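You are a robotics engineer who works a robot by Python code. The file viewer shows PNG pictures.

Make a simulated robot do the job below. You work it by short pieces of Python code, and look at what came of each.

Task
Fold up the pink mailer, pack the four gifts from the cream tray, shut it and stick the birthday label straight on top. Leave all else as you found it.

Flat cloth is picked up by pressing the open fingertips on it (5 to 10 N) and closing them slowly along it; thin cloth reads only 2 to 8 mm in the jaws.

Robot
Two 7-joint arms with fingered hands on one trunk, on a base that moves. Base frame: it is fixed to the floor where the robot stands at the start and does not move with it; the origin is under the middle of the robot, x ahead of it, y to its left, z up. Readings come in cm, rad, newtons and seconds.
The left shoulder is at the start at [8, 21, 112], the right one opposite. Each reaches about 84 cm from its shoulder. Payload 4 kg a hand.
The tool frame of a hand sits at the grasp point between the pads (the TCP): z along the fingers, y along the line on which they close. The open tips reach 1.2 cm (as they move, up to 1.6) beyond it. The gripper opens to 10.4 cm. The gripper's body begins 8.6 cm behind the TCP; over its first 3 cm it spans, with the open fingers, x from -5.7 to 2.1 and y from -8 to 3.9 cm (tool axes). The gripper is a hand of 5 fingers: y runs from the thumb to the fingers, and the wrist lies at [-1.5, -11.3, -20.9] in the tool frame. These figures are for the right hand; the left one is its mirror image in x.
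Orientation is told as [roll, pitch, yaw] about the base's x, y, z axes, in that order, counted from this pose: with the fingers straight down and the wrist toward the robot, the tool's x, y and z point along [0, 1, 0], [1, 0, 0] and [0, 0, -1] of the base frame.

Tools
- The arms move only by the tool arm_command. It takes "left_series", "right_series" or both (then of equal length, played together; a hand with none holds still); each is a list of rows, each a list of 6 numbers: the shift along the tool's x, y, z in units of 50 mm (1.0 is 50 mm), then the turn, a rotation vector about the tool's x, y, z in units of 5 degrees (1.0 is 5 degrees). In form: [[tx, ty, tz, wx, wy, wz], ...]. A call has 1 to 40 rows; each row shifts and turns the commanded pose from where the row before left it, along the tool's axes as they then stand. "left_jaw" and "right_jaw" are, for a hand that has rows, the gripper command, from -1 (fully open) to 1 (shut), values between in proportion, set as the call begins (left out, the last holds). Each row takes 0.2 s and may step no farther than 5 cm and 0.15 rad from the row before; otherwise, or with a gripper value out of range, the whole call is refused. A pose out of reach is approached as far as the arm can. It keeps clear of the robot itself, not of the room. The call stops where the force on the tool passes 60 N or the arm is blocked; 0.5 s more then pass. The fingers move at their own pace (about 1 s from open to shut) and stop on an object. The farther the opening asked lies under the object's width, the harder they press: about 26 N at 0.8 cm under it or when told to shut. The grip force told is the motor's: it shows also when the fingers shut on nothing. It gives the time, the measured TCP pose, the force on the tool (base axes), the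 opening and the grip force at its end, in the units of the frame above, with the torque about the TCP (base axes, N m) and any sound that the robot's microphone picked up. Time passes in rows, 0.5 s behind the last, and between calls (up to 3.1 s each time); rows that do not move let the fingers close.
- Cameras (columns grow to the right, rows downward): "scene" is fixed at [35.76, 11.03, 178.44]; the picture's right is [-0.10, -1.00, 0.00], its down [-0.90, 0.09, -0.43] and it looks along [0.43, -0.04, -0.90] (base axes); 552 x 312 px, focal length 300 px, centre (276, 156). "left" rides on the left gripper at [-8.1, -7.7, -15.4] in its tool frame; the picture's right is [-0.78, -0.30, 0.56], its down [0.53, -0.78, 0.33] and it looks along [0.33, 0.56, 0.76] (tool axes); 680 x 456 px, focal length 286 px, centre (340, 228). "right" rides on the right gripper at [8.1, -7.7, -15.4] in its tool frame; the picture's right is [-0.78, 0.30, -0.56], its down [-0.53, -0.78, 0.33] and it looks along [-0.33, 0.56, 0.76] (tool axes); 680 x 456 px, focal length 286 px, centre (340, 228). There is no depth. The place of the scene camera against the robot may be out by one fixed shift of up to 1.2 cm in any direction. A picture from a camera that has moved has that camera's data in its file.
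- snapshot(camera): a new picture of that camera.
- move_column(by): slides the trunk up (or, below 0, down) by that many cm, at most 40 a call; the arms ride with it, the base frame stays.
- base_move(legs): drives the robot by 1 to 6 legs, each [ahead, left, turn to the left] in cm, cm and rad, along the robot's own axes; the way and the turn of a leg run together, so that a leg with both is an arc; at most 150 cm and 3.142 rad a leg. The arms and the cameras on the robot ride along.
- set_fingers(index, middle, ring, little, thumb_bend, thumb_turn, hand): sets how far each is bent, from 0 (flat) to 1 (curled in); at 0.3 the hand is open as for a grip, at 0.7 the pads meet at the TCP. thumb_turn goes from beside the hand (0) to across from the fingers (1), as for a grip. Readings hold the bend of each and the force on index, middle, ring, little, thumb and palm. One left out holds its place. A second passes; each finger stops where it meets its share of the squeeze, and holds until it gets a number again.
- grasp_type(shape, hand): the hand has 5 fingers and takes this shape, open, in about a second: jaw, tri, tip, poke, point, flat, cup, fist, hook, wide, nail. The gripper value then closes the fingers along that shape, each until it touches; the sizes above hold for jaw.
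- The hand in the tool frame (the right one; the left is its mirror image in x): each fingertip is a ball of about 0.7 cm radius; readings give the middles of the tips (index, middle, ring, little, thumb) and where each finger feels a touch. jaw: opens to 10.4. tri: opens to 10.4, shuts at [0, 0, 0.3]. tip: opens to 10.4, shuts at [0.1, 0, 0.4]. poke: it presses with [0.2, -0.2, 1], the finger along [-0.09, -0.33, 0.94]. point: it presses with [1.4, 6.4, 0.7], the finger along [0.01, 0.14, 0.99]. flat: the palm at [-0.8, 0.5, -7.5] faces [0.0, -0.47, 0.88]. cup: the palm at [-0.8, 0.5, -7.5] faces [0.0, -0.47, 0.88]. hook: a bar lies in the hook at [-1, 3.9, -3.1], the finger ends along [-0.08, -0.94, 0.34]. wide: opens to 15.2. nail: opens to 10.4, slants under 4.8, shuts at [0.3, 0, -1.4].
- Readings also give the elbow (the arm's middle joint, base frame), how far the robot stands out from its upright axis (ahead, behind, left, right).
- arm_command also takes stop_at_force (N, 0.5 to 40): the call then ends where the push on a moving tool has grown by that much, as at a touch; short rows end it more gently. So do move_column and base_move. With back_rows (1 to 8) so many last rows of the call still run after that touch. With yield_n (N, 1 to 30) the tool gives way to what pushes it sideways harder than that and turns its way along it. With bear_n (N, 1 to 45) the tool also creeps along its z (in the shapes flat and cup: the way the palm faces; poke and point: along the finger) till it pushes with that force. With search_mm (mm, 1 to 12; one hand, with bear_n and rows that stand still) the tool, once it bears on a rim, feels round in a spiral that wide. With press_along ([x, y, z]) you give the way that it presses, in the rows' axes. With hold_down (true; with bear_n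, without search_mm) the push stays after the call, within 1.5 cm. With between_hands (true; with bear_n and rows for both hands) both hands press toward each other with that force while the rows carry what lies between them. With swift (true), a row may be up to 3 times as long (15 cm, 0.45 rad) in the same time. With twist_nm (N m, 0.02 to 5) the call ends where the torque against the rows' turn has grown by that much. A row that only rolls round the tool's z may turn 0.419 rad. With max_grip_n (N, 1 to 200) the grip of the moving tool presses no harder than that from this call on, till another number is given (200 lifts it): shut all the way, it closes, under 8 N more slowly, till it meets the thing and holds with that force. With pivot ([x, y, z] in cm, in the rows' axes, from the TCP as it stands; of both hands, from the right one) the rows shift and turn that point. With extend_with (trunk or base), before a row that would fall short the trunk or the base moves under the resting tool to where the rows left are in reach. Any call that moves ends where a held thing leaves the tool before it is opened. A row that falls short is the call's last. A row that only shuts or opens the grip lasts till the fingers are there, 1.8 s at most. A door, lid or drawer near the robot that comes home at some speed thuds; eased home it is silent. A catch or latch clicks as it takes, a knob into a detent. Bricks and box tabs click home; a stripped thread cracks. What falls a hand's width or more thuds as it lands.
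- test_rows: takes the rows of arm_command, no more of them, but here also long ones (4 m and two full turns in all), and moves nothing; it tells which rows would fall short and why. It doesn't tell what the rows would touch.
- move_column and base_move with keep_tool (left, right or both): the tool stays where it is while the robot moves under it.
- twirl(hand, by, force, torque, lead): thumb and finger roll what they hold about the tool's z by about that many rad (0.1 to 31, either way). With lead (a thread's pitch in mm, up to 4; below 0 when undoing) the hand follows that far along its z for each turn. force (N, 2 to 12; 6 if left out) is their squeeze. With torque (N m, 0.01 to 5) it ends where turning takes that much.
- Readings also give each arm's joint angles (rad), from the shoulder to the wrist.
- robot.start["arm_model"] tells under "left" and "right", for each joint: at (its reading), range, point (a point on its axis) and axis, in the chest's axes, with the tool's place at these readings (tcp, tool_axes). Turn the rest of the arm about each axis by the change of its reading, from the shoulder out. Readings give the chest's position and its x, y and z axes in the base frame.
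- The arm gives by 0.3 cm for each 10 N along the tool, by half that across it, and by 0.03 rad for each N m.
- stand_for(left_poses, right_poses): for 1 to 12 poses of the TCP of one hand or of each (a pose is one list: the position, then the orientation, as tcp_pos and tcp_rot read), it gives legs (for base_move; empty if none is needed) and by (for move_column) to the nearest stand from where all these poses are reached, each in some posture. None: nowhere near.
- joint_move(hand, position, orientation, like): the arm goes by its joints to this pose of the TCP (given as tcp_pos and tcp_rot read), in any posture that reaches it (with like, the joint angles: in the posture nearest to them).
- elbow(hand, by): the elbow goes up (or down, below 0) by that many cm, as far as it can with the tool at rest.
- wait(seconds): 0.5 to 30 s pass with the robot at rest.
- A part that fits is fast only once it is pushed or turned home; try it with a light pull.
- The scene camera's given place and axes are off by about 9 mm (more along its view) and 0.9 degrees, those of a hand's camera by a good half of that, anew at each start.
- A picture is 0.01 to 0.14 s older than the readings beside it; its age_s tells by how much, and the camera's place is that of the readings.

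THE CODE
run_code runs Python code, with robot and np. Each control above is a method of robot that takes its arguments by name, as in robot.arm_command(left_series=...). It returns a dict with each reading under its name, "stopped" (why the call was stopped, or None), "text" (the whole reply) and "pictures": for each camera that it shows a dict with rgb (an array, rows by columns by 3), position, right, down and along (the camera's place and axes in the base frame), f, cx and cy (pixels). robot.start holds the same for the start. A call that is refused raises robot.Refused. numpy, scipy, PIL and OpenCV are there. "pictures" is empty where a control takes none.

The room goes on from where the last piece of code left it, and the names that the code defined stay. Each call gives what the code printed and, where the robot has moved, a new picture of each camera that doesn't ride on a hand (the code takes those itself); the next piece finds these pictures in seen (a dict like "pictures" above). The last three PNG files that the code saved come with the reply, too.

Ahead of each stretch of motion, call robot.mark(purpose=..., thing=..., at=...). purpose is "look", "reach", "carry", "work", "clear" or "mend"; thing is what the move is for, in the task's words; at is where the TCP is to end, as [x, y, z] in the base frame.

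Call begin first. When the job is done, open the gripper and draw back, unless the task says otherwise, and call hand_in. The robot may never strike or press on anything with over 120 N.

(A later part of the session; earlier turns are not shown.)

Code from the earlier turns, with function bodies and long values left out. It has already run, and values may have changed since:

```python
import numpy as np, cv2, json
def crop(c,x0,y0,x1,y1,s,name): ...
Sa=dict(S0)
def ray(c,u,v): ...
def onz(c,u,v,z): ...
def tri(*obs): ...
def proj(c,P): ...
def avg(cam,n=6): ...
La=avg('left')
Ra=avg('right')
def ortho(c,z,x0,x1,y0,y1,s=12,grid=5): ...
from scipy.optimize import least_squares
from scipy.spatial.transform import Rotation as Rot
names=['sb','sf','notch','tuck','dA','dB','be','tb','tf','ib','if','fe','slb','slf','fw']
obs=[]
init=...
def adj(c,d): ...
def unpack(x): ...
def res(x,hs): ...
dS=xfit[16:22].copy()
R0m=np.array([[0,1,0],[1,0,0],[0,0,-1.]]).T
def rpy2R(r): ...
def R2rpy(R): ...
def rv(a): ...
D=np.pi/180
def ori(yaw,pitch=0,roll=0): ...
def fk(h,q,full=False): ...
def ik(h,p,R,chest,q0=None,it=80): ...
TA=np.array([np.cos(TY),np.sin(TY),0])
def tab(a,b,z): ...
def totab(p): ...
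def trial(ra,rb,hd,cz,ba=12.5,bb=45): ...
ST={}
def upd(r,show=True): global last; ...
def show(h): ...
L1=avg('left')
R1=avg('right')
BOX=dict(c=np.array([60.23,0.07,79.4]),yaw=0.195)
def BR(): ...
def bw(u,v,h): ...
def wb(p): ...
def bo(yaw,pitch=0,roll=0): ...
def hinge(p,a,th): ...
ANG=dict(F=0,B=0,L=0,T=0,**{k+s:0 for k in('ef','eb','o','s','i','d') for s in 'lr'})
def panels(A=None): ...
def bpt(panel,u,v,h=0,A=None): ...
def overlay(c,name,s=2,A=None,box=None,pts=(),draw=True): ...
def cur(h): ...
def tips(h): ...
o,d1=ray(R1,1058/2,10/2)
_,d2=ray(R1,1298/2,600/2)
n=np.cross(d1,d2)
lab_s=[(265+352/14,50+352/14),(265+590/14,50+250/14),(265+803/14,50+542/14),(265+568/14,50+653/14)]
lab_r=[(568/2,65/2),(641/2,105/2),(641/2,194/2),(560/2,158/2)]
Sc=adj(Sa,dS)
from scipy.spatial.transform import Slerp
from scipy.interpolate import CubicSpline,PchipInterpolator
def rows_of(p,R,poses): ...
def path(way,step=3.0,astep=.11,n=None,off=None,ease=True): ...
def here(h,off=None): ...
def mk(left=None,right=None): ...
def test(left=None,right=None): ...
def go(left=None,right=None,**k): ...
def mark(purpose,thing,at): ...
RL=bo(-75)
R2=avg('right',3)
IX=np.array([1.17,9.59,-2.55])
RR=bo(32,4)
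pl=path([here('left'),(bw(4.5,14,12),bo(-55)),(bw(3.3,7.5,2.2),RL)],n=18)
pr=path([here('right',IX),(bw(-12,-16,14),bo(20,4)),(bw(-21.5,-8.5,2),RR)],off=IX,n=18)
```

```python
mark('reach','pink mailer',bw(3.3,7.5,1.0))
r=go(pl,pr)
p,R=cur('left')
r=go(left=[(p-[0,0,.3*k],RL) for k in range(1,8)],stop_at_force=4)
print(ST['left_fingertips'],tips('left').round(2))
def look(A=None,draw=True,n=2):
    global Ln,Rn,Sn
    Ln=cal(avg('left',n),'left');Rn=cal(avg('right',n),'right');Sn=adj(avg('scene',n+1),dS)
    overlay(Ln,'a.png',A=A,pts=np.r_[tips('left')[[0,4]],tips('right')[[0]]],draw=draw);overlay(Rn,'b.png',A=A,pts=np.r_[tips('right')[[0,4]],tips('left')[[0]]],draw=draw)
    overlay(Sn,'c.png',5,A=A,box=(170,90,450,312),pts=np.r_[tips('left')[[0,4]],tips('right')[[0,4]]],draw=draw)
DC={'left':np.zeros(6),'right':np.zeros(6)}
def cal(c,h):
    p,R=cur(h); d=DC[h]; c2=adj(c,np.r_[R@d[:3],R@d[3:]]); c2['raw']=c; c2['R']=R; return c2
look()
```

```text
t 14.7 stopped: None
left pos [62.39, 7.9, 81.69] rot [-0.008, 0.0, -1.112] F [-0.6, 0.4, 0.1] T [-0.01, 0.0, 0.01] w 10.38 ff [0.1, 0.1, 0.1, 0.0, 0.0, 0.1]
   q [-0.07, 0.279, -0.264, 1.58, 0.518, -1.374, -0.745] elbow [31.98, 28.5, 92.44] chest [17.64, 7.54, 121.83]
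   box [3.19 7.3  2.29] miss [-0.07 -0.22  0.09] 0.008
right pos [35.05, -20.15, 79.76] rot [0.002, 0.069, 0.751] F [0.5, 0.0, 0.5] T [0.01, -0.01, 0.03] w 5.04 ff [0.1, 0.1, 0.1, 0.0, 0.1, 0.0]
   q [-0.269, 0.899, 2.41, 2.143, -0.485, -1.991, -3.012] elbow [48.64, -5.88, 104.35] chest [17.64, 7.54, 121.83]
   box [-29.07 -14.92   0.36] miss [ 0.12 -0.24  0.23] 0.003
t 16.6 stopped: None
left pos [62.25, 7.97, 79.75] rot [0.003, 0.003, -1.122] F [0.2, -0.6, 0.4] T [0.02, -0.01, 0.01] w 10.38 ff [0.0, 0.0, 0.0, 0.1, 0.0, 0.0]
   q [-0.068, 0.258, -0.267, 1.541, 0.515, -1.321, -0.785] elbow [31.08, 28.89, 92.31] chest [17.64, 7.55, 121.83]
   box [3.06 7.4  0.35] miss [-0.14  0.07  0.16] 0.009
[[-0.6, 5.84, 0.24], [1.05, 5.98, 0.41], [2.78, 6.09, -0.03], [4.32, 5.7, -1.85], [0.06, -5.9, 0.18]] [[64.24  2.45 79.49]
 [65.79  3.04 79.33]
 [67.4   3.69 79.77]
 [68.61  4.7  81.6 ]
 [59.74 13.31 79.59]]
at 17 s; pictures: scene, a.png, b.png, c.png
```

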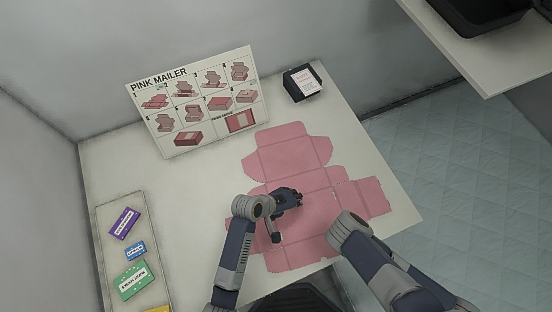

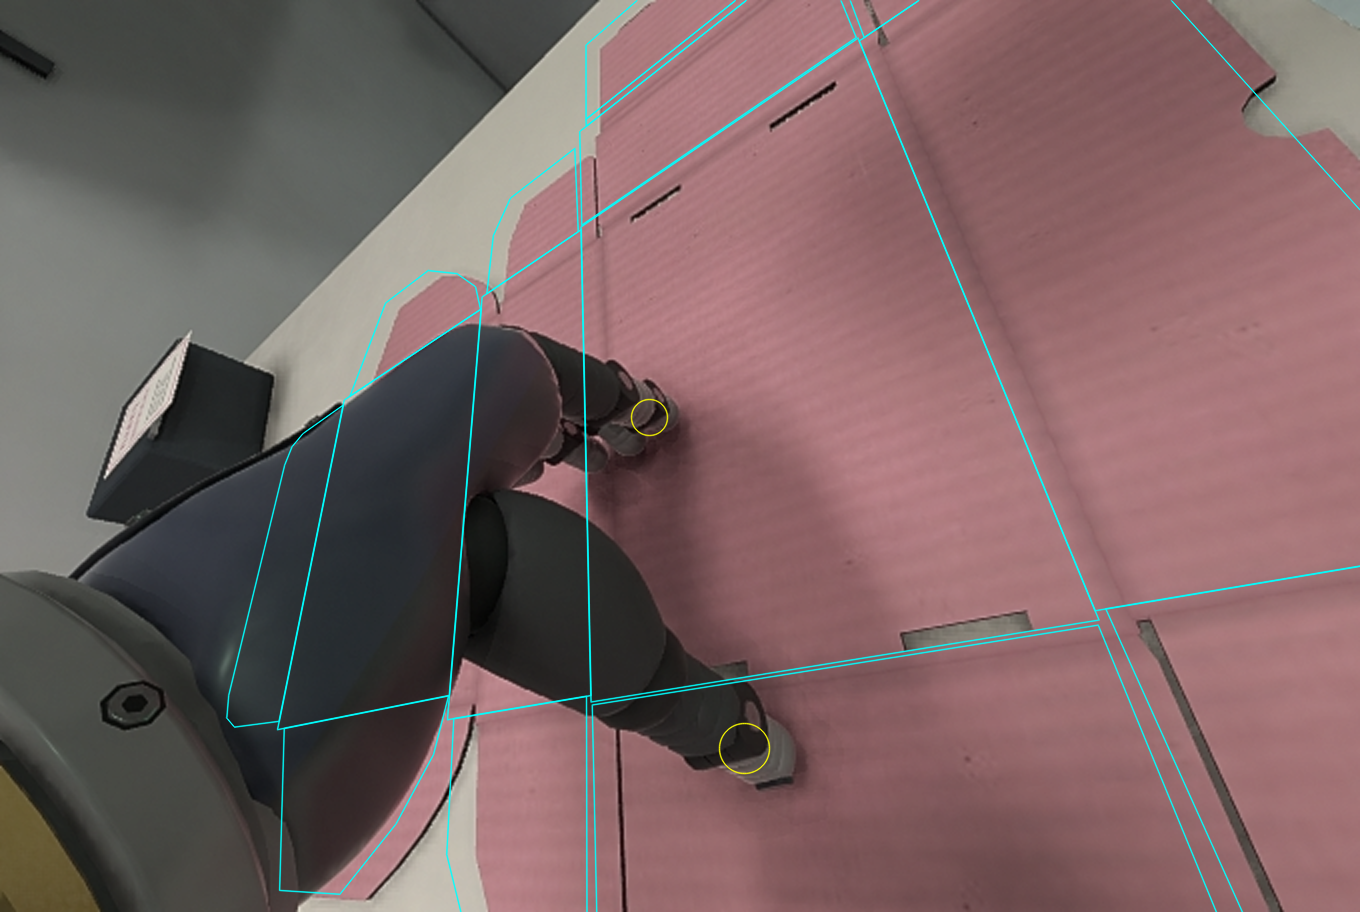

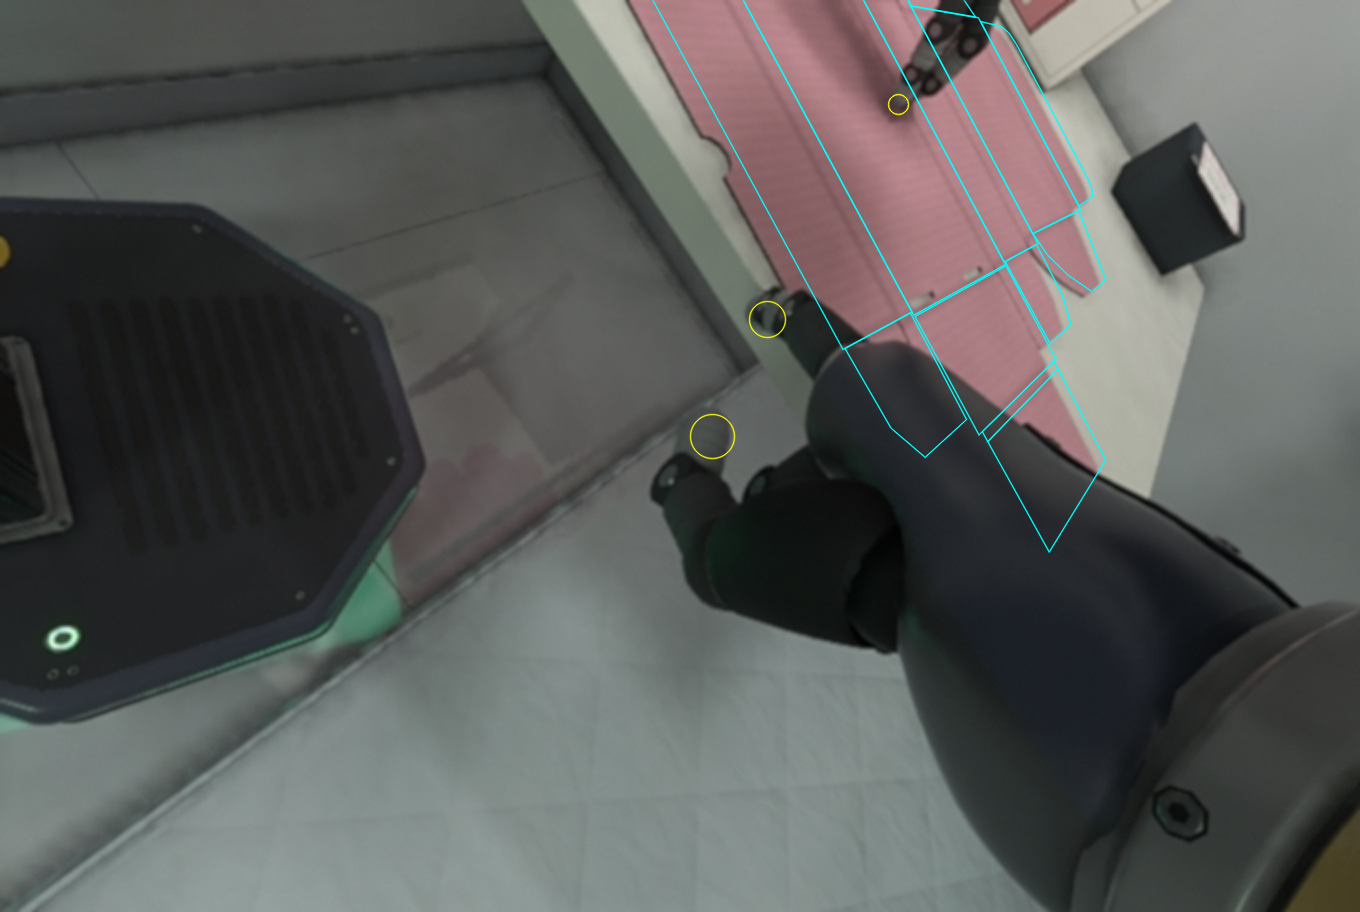

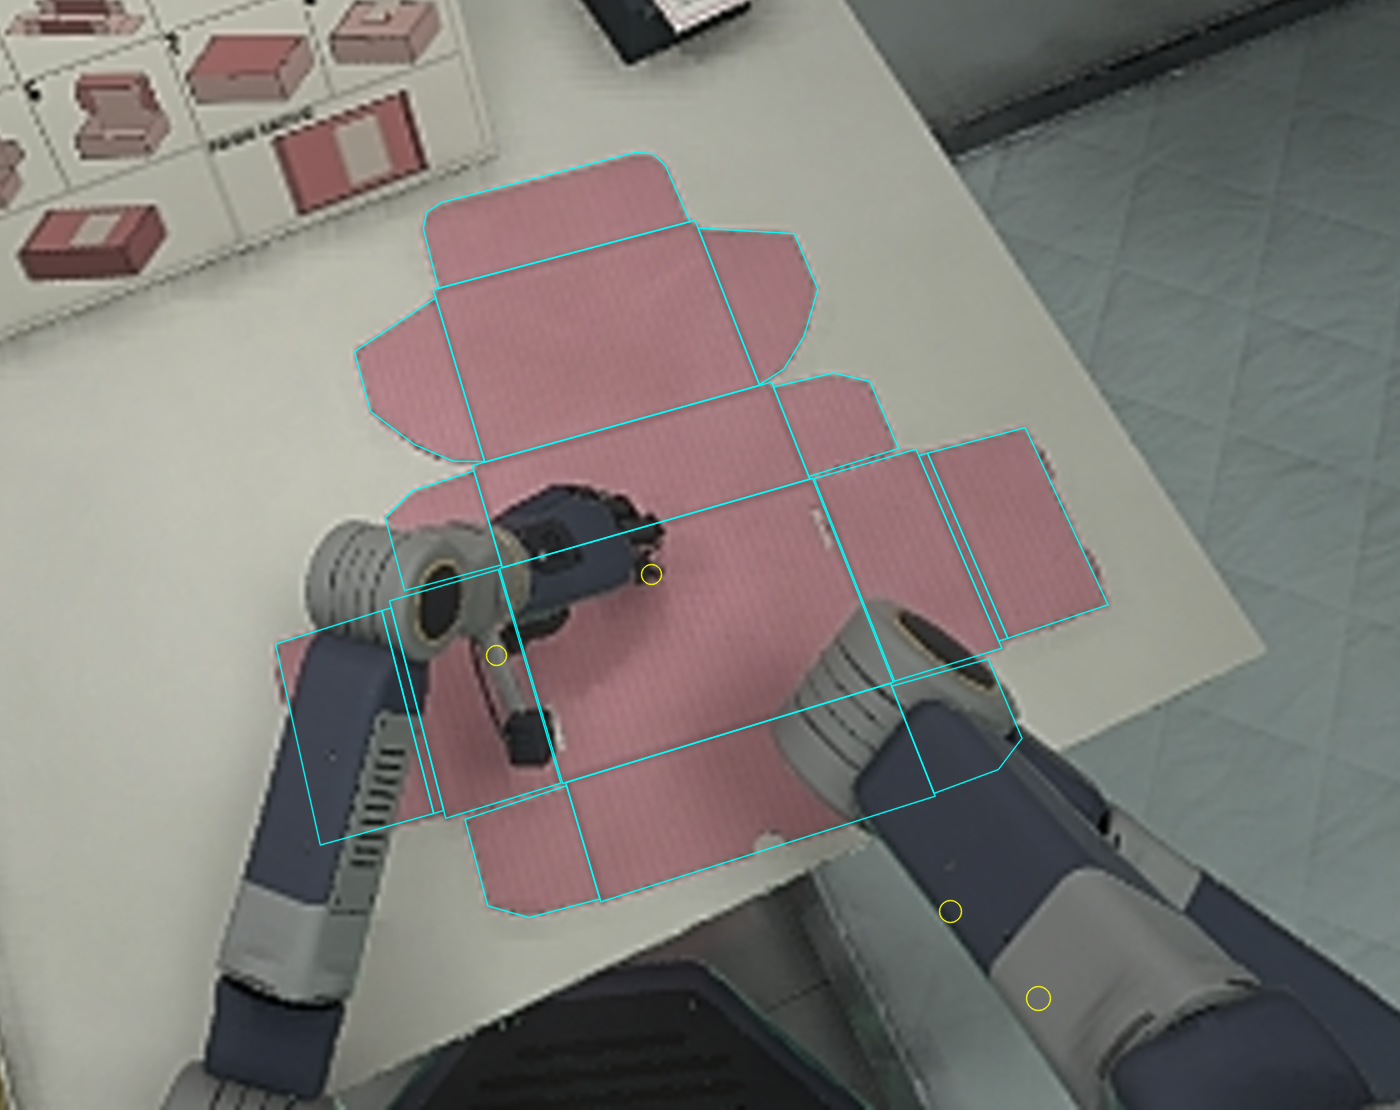

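```python
L2,R3=Ln['raw'],Rn['raw']
RL2,RR3=cur('left')[1],cur('right')[1]
views=[('left',La,R0m,1),('right',Ra,R0m,1),('scene',Sa,np.eye(3),0),('left',L1,R0m,0),('right',R1,R0m,0),('left',L2,RL2,0),('right',R3,RR3,0)]
obs2=list(obs)
def addo(ci,L):
    for n,s,u,v in L: obs2.append((ci,n,s,u/2,v/2))
addo(3,[('notch',1,1203,391),('dB',1,1015,409),('dA',1,957,366),('tuck',1,1003,272),('be',1,1117,510),('sb',1,1354,503),('tb',1,1201,608),('ib',1,1076,716)])
addo(4,[('sb',-1,375,553),('sf',-1,260,829),('notch',-1,405,445),('dA',-1,534,364),('dB',-1,520,412),('be',-1,499,508),('tb',-1,495,596),('tf',-1,419,839),('ib',-1,592,626),('if',-1,549,837),('slb',-1,342,608),('slf',-1,282,750),('tuck',-1,467,297),('tuck',1,160,145),('notch',1,9,301)])
addo(5,[('sf',1,1145,622),('slf',1,966,631),('sb',-1,599,237),('sf',-1,884,43),('slb',-1,656,205),('slf',-1,803,109),('notch',-1,499,311),('tb',-1,596,136),('notch',1,473,706)])
addo(6,[('notch',-1,1030,251),('dB',-1,1084,296),('dA',-1,1104,284),('slb',-1,973,274)])
ci_={'left':0,'right':1,'scene':2}
def unpack2(x):
    cams=[]
    for i,(h,c,R,old) in enumerate(views):
        d=x[4+6*ci_[h]:10+6*ci_[h]]; e=x[24+2*len(names)+6*i:30+2*len(names)+6*i]
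        cams.append(adj(c,np.r_[R@d[:3]+old*np.r_[x[22:24],0],R@d[3:]]+e))
    return x[:4],cams,{n:x[24+2*i:26+2*i] for i,n in enumerate(names)}
def res2(x):
    pose,cams,pts=unpack2(x); r=[]; ca,sa=np.cos(pose[3]),np.sin(pose[3])
    for ci,n,s,u,v in obs2:
        a,b=pts[n]; b=b*s
        r+=list((proj(cams[ci],pose[:3]+np.array([ca*a-sa*b,sa*a+ca*b,0]))-[u,v])/0.6)
    for i,(sp,sr) in enumerate([(.3,.005),(.3,.005),(1.0,.009)]):
        r+=list(x[4+6*i:7+6*i]/sp)+list(x[7+6*i:10+6*i]/sr)
    r+=list(x[22:24]/.3); r.append((pts['slb'][0]+pts['slf'][0])*100)
    r+=list((x[24+2*len(names):].reshape(-1,6)/[.1,.1,.1,.003,.003,.003]).ravel())
    return np.array(r)
x0=np.r_[60.5,0,79,0.2,np.zeros(20),np.concatenate([init[n] for n in names]),np.zeros(6*len(views))]
f=least_squares(res2,x0); x=f.x; np.set_printoptions(suppress=True,linewidth=160)
print(f.cost,x[:4].round(3),np.sqrt(np.diag(np.linalg.inv(f.jac.T@f.jac)))[:4]); print(x[4:22].reshape(3,6).round(3),x[22:24]); print(x[24+2*len(names):].reshape(-1,6).round(3))
pose,cams,pts=unpack2(x); print({n:pts[n].round(2).tolist() for n in names}); xb=x.copy()
CH=lambda: (*ST['chest position'],ST['robot x, y, heading'][2])
p,R=cur('right')
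for q0 in([0.07,.74,.12,1.9,.03,-2,-.16],[.8,0,0,2,0,-1.3,0],[1,0,-.5,2,.5,-1.3,0],[.3,-.3,-.5,2,.5,-1.3,0]):
    print([np.round(a,2) for a in ik('right',p,R,CH(),q0)])
```

```text
81.70378129854453 [60.75   0.267 78.474  0.197] [0.14706524 0.14711494 0.2496037  0.00280799]
[[ 0.565  0.047  0.096  0.     0.004 -0.001]
 [-0.158  0.133 -0.023  0.002  0.002 -0.002]
 [ 0.338  1.226  0.882  0.012  0.     0.007]] [ 0.03324994 -0.12261406]
[[ 0.01   0.007 -0.061 -0.     0.    -0.   ]
 [-0.007 -0.021 -0.011 -0.    -0.    -0.   ]
 [ 0.003  0.012  0.009  0.001  0.     0.001]
 [-0.039  0.018 -0.018  0.001  0.002  0.001]
 [ 0.011 -0.05  -0.013 -0.001  0.001 -0.001]
 [ 0.048 -0.014  0.069 -0.001 -0.002  0.   ]
 [-0.027  0.047  0.026  0.001  0.002  0.002]]
{'sb': [7.57, 11.36], 'sf': [-7.56, 11.36], 'notch': [15.38, 10.59], 'tuck': [29.61, 10.41], 'dA': [26.53, 17.25], 'dB': [21.5, 17.23], 'be': [13.35, 18.17], 'tb': [7.44, 19.47], 'tf': [-7.48, 19.46], 'ib': [6.79, 27.58], 'if': [-6.79, 27.59], 'fe': [-13.37, 18.24], 'slb': [3.92, 10.85], 'slf': [-3.92, 10.89], 'fw': [-15.11, 11.36]}
[array([ 0.04, -0.75,  0.7 ,  2.14,  1.03, -1.42, -1.42]), np.float64(0.0), np.float64(0.4), array([  3.84, -11.36, 100.93])]
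[array([ 0.04, -0.75,  0.7 ,  2.14,  1.03, -1.43, -1.42]), np.float64(0.0), np.float64(0.4), array([  3.89, -11.29, 100.89])]
[array([ 0.05, -0.75,  0.7 ,  2.14,  1.02, -1.43, -1.43]), np.float64(0.0), np.float64(0.41), array([  3.96, -11.19, 100.83])]
[array([ 0.04, -0.75,  0.7 ,  2.14,  1.03, -1.42, -1.42]), np.float64(0.0), np.float64(0.4), array([  3.84, -11.36, 100.93])]
at 17 s; pictures: none, as the robot has not moved
```

```python
BOX['c']=xb[:3].copy();BOX['yaw']=xb[3]
DC['left']=xb[4:10].copy();DC['right']=xb[10:16].copy();dS=xb[16:22].copy();Sc=adj(Sa,dS)
UF,UB,UL,UT,VS,VT,VI,VE,VD=-7.55,7.55,15.38,29.7,11.55,19.45,20.1,11.33,10.45
def panels(A=None):
    A=dict(ANG,**(A or {})); P={}
    I=np.eye(4)
    TF=hinge([UF,0,0],[0,1,0],A['F']); TBk=hinge([UB,0,0],[0,-1,0],A['B']); TL=TBk@hinge([UL,0,0],[0,-1,0],A['L']); TT=TL@hinge([UT,0,0],[0,-1,0],A['T'])
    P['base']=(I,[(UF,-VS),(UB,-VS),(UB,VS),(UF,VS)])
    P['F']=(TF,[(UF,-VE),(-15.11,-VE),(-15.11,VE),(UF,VE)])
    P['B']=(TBk,[(UB,-VE),(UL,-VE),(UL,VE),(UB,VE)])
    P['L']=(TL,[(UL,-VD),(UT,-VD),(UT,VD),(UL,VD)])
    P['T']=(TT,[(UT,-10),(35.1,-9.8),(36.4,-9.2),(37,-7.9),(37,7.9),(36.4,9.2),(35.1,9.8),(UT,10)])
    for s,g in(('l',1),('r',-1)):
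        m=lambda L:[(a,b*g) for a,b in L]
        P['ef'+s]=(TF@hinge([0,VE*g,0],[g,0,0],A['ef'+s]),m([(-7.75,VE),(-7.9,18.2),(-13.36,18.2),(-14.75,15.9),(-14.95,VE)]))
        P['eb'+s]=(TBk@hinge([0,VE*g,0],[g,0,0],A['eb'+s]),m([(7.75,VE),(7.9,18.2),(13.36,18.2),(14.75,15.9),(14.95,VE)]))
        To=hinge([0,VS*g,0],[g,0,0],A['o'+s]); Ts=To@hinge([0,VT*g,0],[g,0,0],A['s'+s]); Ti=Ts@hinge([0,VI*g,0],[g,0,0],A['i'+s])
        P['o'+s]=(To,m([(-7.46,VS),(-7.46,VT),(7.46,VT),(7.46,VS)]))
        P['s'+s]=(Ts,m([(-6.95,VT),(-6.95,VI),(6.95,VI),(6.95,VT)]))
        P['i'+s]=(Ti,m([(-6.95,VI),(-6.79,27.58),(6.79,27.58),(6.95,VI)]))
        P['d'+s]=(TL@hinge([0,VD*g,0],[g,0,0],A['d'+s]),m([(15.45,VD),(16.1,12.55),(18.15,14.9),(21.5,17.24),(26.53,17.24),(29.0,VD)]))
    out={}
    for k,(T,pl) in P.items():
        out[k]=(np.array([[a,b,0,1] for a,b in pl])@T.T)[:,:3]
    return out,{k:v[0] for k,v in P.items()}
ZT=78.3
print([totab(onz(Sc,u/3,v/3,ZT)).round(2) for u,v in[(700,925),(1000,792),(1235,680),(1220,582),(232,430)]], totab(onz(cal(R3,'right'),750/2,245/2,ZT)))
p,R=cur('left'); RL=R
r=go(left=[(p-[0,0,.15*k],R) for k in range(1,9)],stop_at_force=4)
print(tips('left').round(2))
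```

```text
[array([ 0.18, 66.02, 78.3 ]), array([-0.24, 32.52, 78.3 ]), array([ 0.12,  3.05, 78.3 ]), array([10.43, -1.77, 78.3 ]), array([ 76.77, 102.65,  78.3 ])] [ 0.91570826 30.34906247 78.3       ]
t 18.0 stopped: stopped in row 5 (left hand): the force on the tool changed by as much as was asked; the commanded pose now lies on the row's line, as far along as the tool got
left pos [62.49, 8.11, 79.3] rot [0.004, -0.007, -1.118] F [1.0, 0.7, 1.6] T [-0.05, -0.06, 0.01] w 10.36 ff [0.1, 1.1, 0.0, 0.1, 0.0, 0.0]
   q [-0.065, 0.25, -0.265, 1.532, 0.522, -1.3, -0.799] elbow [31.28, 28.87, 92.01] chest [17.63, 7.55, 121.83]
   box [3.24 7.35 0.83] miss [0.24 0.14 0.75] 0.011
[[64.51  2.6  79.1 ]
 [66.05  3.19 78.94]
 [67.65  3.85 79.38]
 [68.86  4.88 81.21]
 [59.96 13.44 79.08]]
at 18 s; pictures: scene
```

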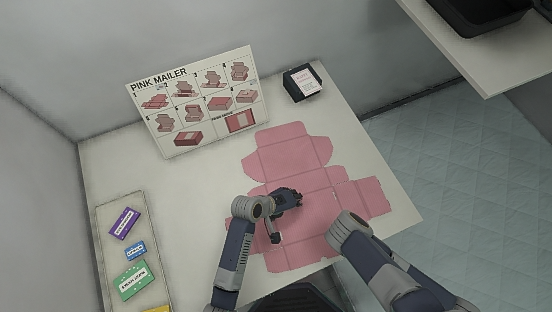

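```python
BOX['c'][2]=78.3
p,R=cur('left')
mark('work','pink mailer',p-4.8*TA)
ps=[(p,R)]*4+path([(p,R),(p-4.8*TA,R)],step=.7)
r=go(left=ps,bear_n=7,hold_down=True)
BOX['c']=BOX['c']-4.8*TA
look()
```

```text
t 21.5 stopped: None
left pos [57.94, 6.67, 79.31] rot [0.013, -0.022, -1.109] F [2.7, 0.9, 8.1] T [-0.39, -0.3, 0.22] w 9.79 ff [0.0, 8.3, 0.1, 0.0, 0.1, 0.0]
   q [-0.099, 0.115, -0.293, 1.674, 0.459, -1.265, -0.737] elbow [27.34, 29.1, 91.7] chest [17.59, 7.58, 121.83]
   box [-1.5   6.83  1.01] miss [0.02 0.02 0.01] 0.02
at 22 s; pictures: scene, a.png, b.png, c.png
```

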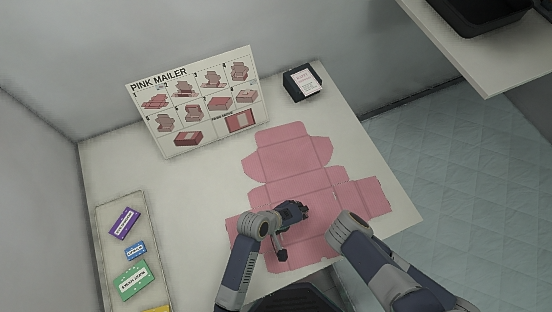

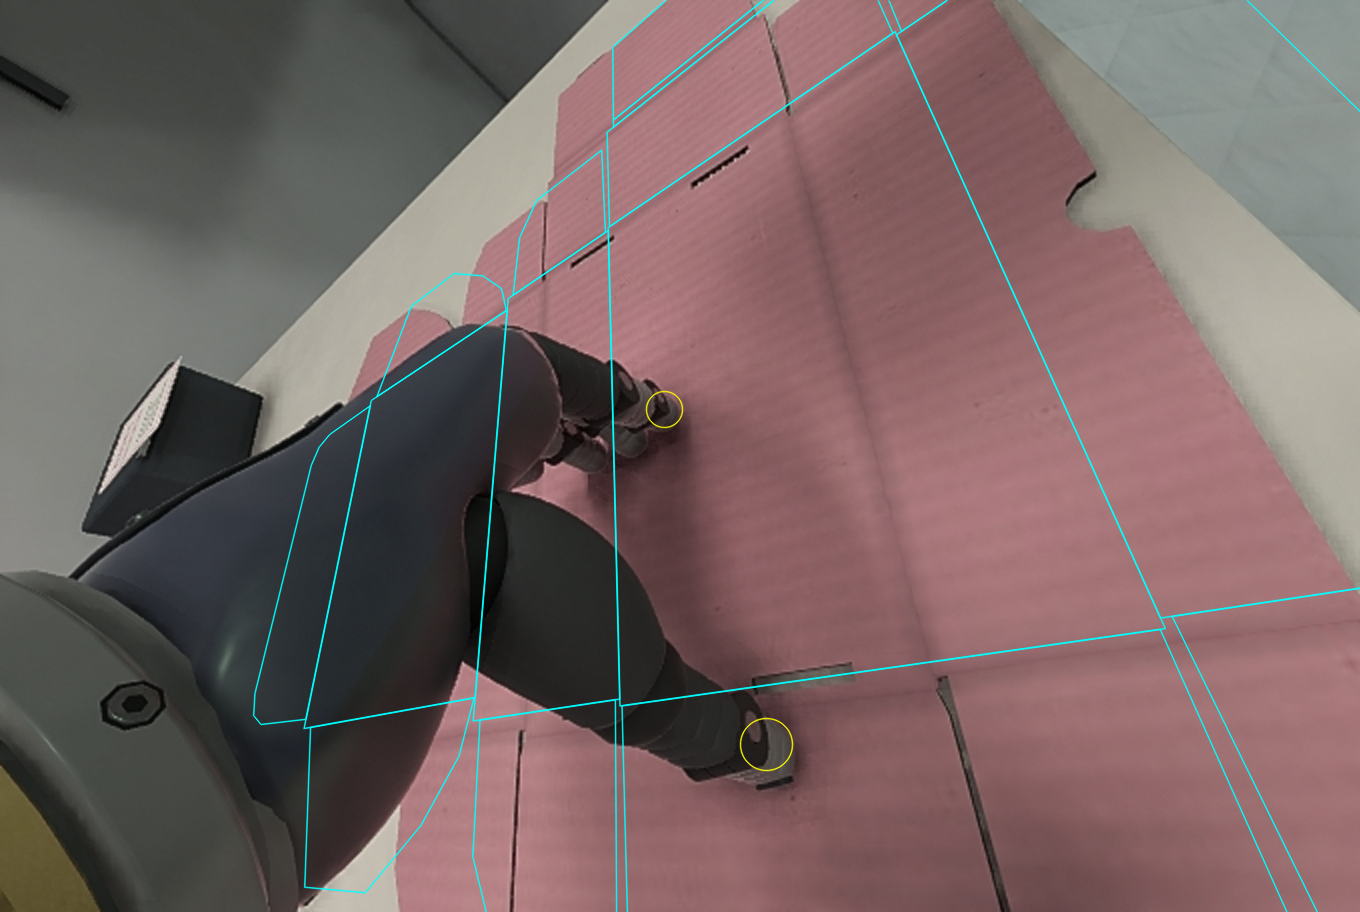

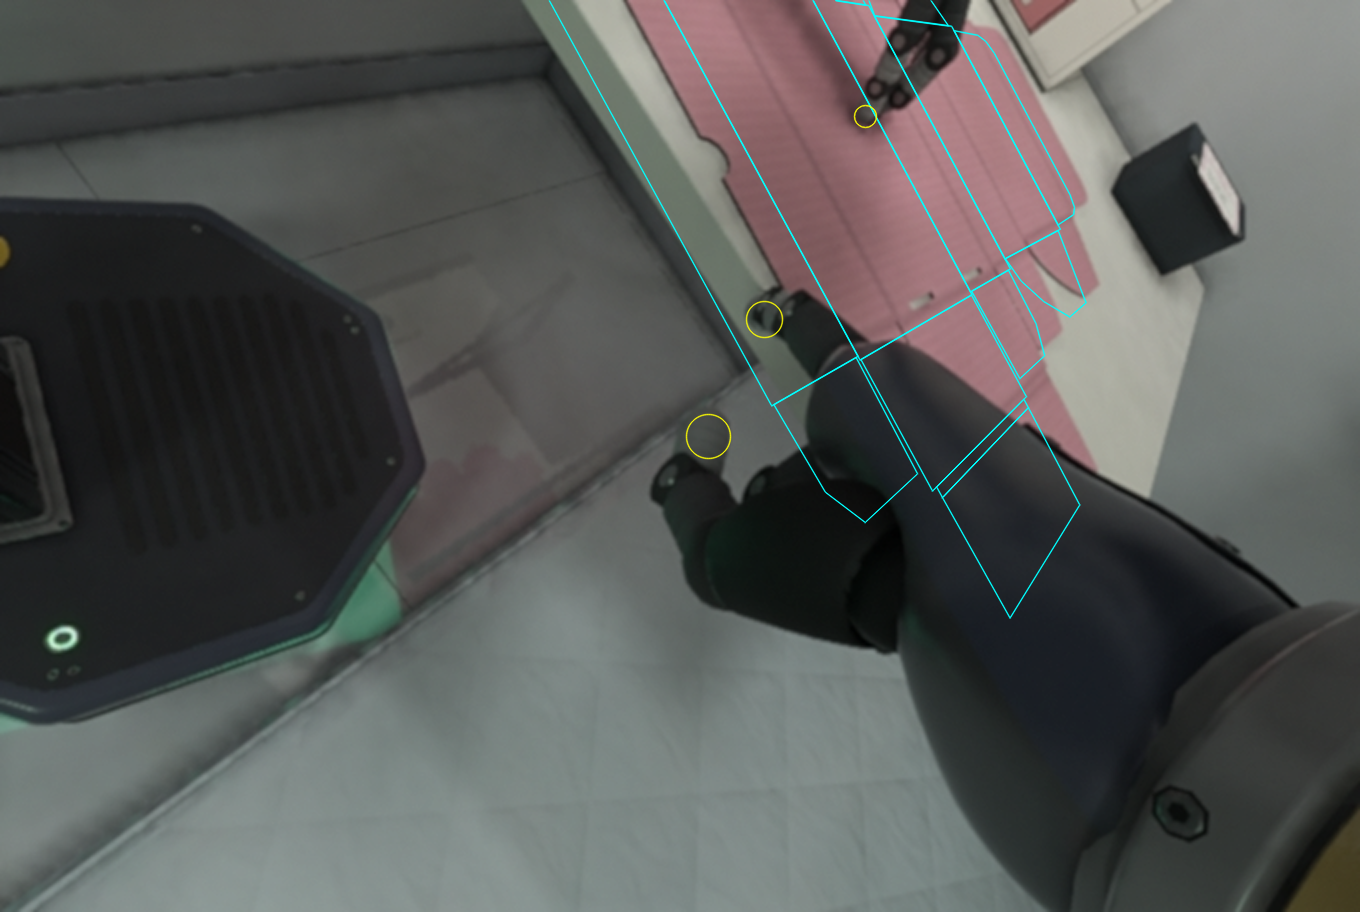

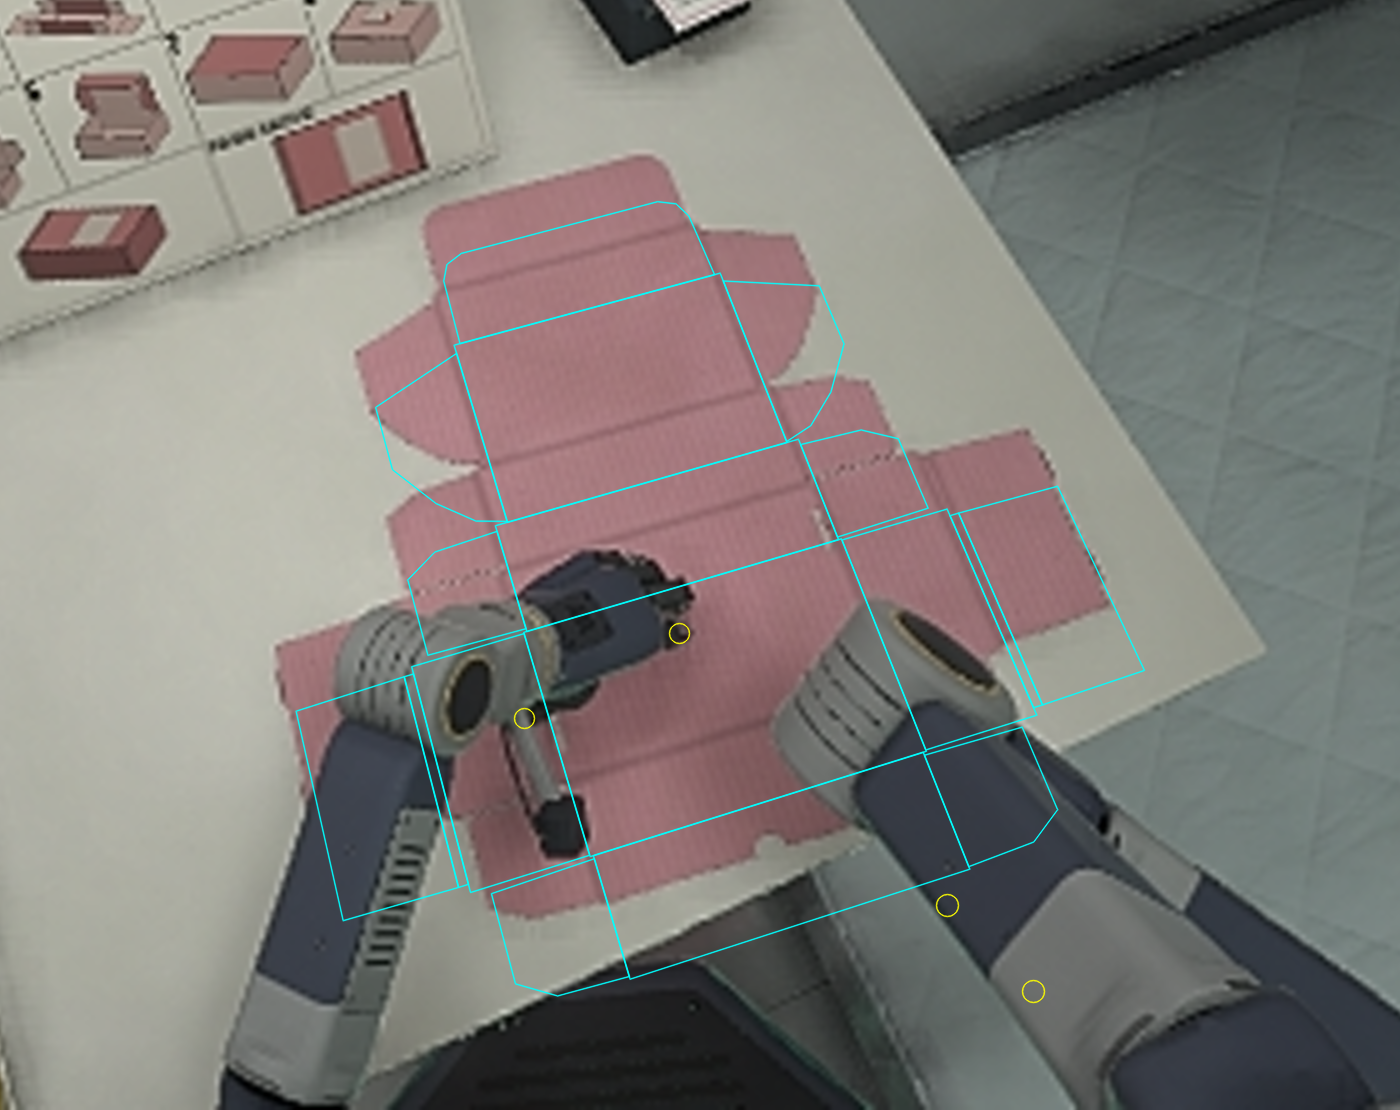

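```python
BOX['c']=BOX['c']+4.65*TA
print(last['text'])
crop(Ln,270,170,360,250,12,'a.png'); crop(Rn,410,0,500,75,12,'b.png')
```

```text
time_s: 21.5
left_tcp_pos: [57.94, 6.67, 79.31]
left_tcp_rot: [0.013, -0.022, -1.109]
left_ft_force: [2.7, 0.9, 8.1]
left_still pressing with: 7
left_wrist_torque: [-0.39, -0.3, 0.22]
left_gripper_width: 9.79
left_finger_force: 0.1
left_shape: jaw
left_bend: [0.3, 0.3, 0.3, 0.3, 0.35, 0.97]
left_finger forces: [0.0, 8.3, 0.1, 0.0, 0.1, 0.0]
left_fingertips: [[-0.6, 5.84, 0.24], [1.05, 5.98, 0.41], [2.78, 6.09, -0.03], [4.32, 5.7, -1.85], [0.08, -5.93, 0.17]]
left_touch: [-, [0.68, 6.02, 1.27], -, -, -]
left_joint angles: [-0.099, 0.115, -0.293, 1.674, 0.459, -1.265, -0.737]
left_elbow: [27.34, 29.1, 91.7]
right_tcp_pos: [35.05, -20.12, 79.76]
right_tcp_rot: [0.001, 0.07, 0.753]
right_ft_force: [0.2, -0.2, 0.3]
right_wrist_torque: [0.02, 0.03, -0.01]
right_gripper_width: 5.04
right_finger_force: 0.0
right_shape: fingers
right_bend: [0.0, 1.0, 1.0, 1.0, 0.99, 0.87]
right_finger forces: [0.0, 0.1, 0.1, 0.0, 0.0, 0.1]
right_fingertips: [[1.17, 9.59, -2.55], [-0.82, -0.68, -5.8], [-2.52, -1.02, -6.27], [-3.77, -1.03, -6.69], [1.85, 3.14, -2.74]]
right_joint angles: [-0.269, 0.899, 2.41, 2.143, -0.487, -1.991, -3.012]
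right_elbow: [48.63, -5.7, 104.48]
left joints allow a turn about the tool's z of: [2.967, -1.571]
trunk travel left (down, up): [-59.4, 24.6]
robot x, y, heading: [17.36, 7.76, -0.001]
stands out: [47.9, 27.0, 28.1, 41.4]
chest position: [17.59, 7.58, 121.83]
chest axes: [[1.0, -0.0014, -0.0015], [0.0014, 1.0, 0.0], [0.0015, 0.0, 1.0]]
at 22 s; pictures: a.png, b.png
```

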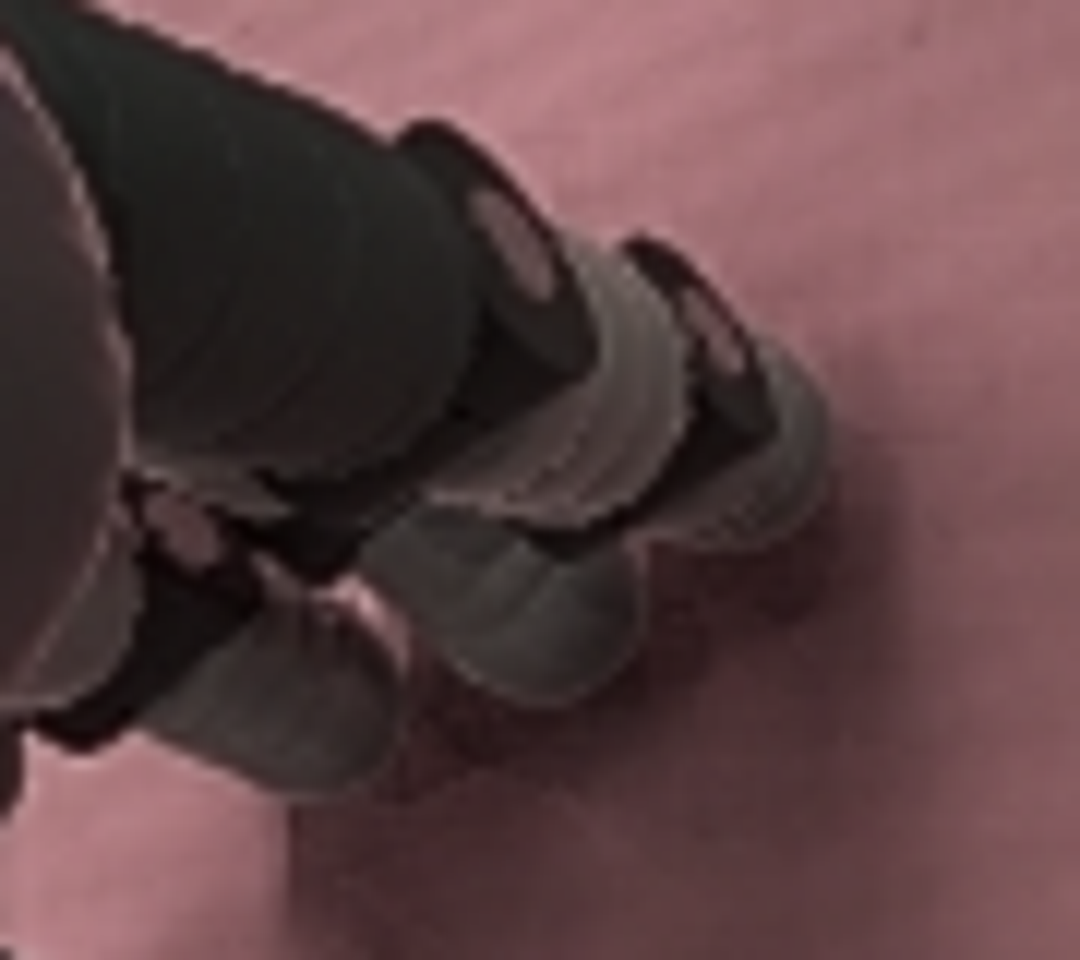

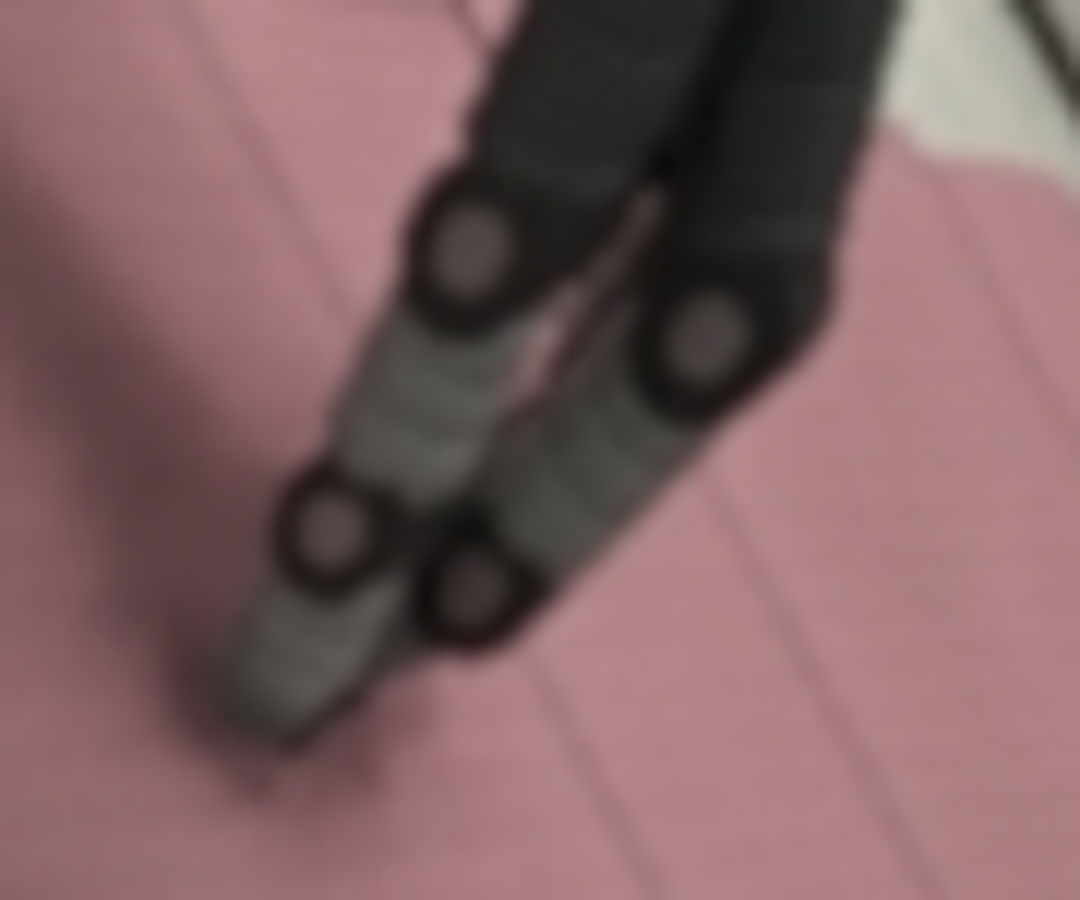

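```python
p,R=cur('left'); zs=(p+R@np.array([0.68,6.02,1.27]))[2]; print('surface',zs)
BOX['c'][2]=round(zs+.05,2)
def show(h):
    print(h,'pos',ST[h+'_tcp_pos'],'rot',ST[h+'_tcp_rot'],'F',ST[h+'_ft_force'],'T',ST[h+'_wrist_torque'],'w',ST[h+'_gripper_width'],'ff',ST[h+'_finger forces'])
    print('   q',ST[h+'_joint angles'],'elbow',ST[h+'_elbow'],'chest',ST['chest position'])
    if h+'_touch' in last:
        t=last[h+'_touch']; print('   touch',t)
mark('mend','pink mailer',bw(3.0,8.5,-.5))
r=upd(robot.grasp_type(shape='wide',hand='left')); show('left'); print(ST['left_fingertips'],ST['left_bend'])
```

```text
surface 78.18168154376451
t 23.4 stopped: None
left pos [57.72, 6.62, 78.98] rot [0.006, 0.0, -1.118] F [-0.7, 0.6, -0.2] T [-0.02, -0.01, 0.01] w 15.03 ff [0.0, 0.0, 0.1, 0.0, 0.1, 0.1]
   q [-0.101, 0.12, -0.297, 1.663, 0.454, -1.279, -0.733] elbow [27.52, 29.0, 91.66] chest [17.62, 7.54, 121.82]
[[-0.57, 8.26, -1.39], [1.09, 8.18, -1.19], [2.8, 7.94, -1.27], [4.47, 7.33, -3.2], [-0.03, -8.34, -1.4]] [0.15, 0.17, 0.16, 0.06, 0.0, 1.0]
at 23 s; pictures: scene
```

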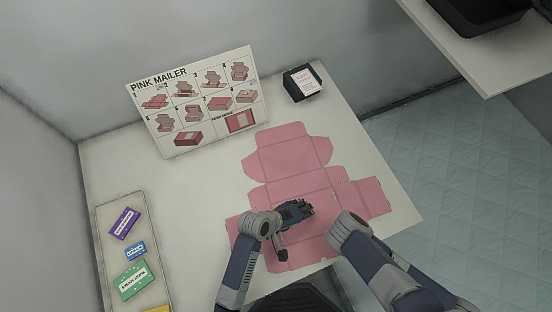

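```python
RL=bo(-82)
p1=bw(3.4,8.5,0.1)
r=go(left=path([here('left'),(bw(2,8,.9),bo(-80)),(p1,RL)],step=1.5))
r=go(left=[(p1-[0,0,.15*k],RL) for k in range(1,9)],stop_at_force=3)
p,R=cur('left')
mark('work','pink mailer',p-4.7*TA)
r=go(left=[(p,R)]*3+path([(p,R),(p-4.7*TA,R)],step=.7),bear_n=6,hold_down=True)
BOX['c']=BOX['c']-4.6*TA
look()
```

```text
t 25.1 stopped: None
left pos [62.23, 9.13, 78.3] rot [-0.002, 0.004, -1.234] F [-0.8, -0.1, 0.3] T [-0.01, -0.02, 0.0] w 15.2 ff [0.0, 0.0, 0.0, 0.0, 0.1, 0.0]
   q [-0.031, 0.269, -0.253, 1.475, 0.59, -1.353, -0.962] elbow [31.41, 28.61, 92.23] chest [17.65, 7.55, 121.83]
   box [3.34 8.42 0.07] miss [-0.05 -0.09 -0.03] 0.004
t 27.1 stopped: stopped in row 8 (left hand): the force on the tool changed by as much as was asked; the commanded pose now lies on the row's line, as far along as the tool got
left pos [62.18, 9.34, 77.56] rot [0.006, -0.006, -1.237] F [-0.2, 0.3, 1.6] T [-0.08, -0.05, 0.0] w 15.17 ff [0.0, 1.0, 0.0, 0.1, 0.0, 0.1]
   q [-0.026, 0.26, -0.25, 1.459, 0.597, -1.328, -0.988] elbow [31.46, 29.18, 92.27] chest [17.63, 7.56, 121.83]
   touch [None, [0.64, 8.68, -0.64], None, None, None]
   box [ 3.33  8.63 -0.67] miss [-0.1   0.12  0.43] 0.009
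t 30.0 stopped: None
left pos [57.93, 8.01, 77.52] rot [0.013, -0.015, -1.231] F [2.3, 1.8, 5.6] T [-0.25, -0.13, 0.09] w 15.16 ff [0.1, 4.6, 0.0, 0.0, 1.3, 0.0]
   q [-0.056, 0.129, -0.274, 1.599, 0.548, -1.302, -0.932] elbow [27.65, 29.25, 91.87] chest [17.59, 7.57, 121.83]
   touch [None, [0.84, 8.68, -0.64], None, None, [-0.13, -8.49, -0.77]]
   box [-1.1   8.16 -0.71] miss [ 0.23  0.09 -0.04] 0.013
at 30 s; pictures: scene, a.png, b.png, c.png
```

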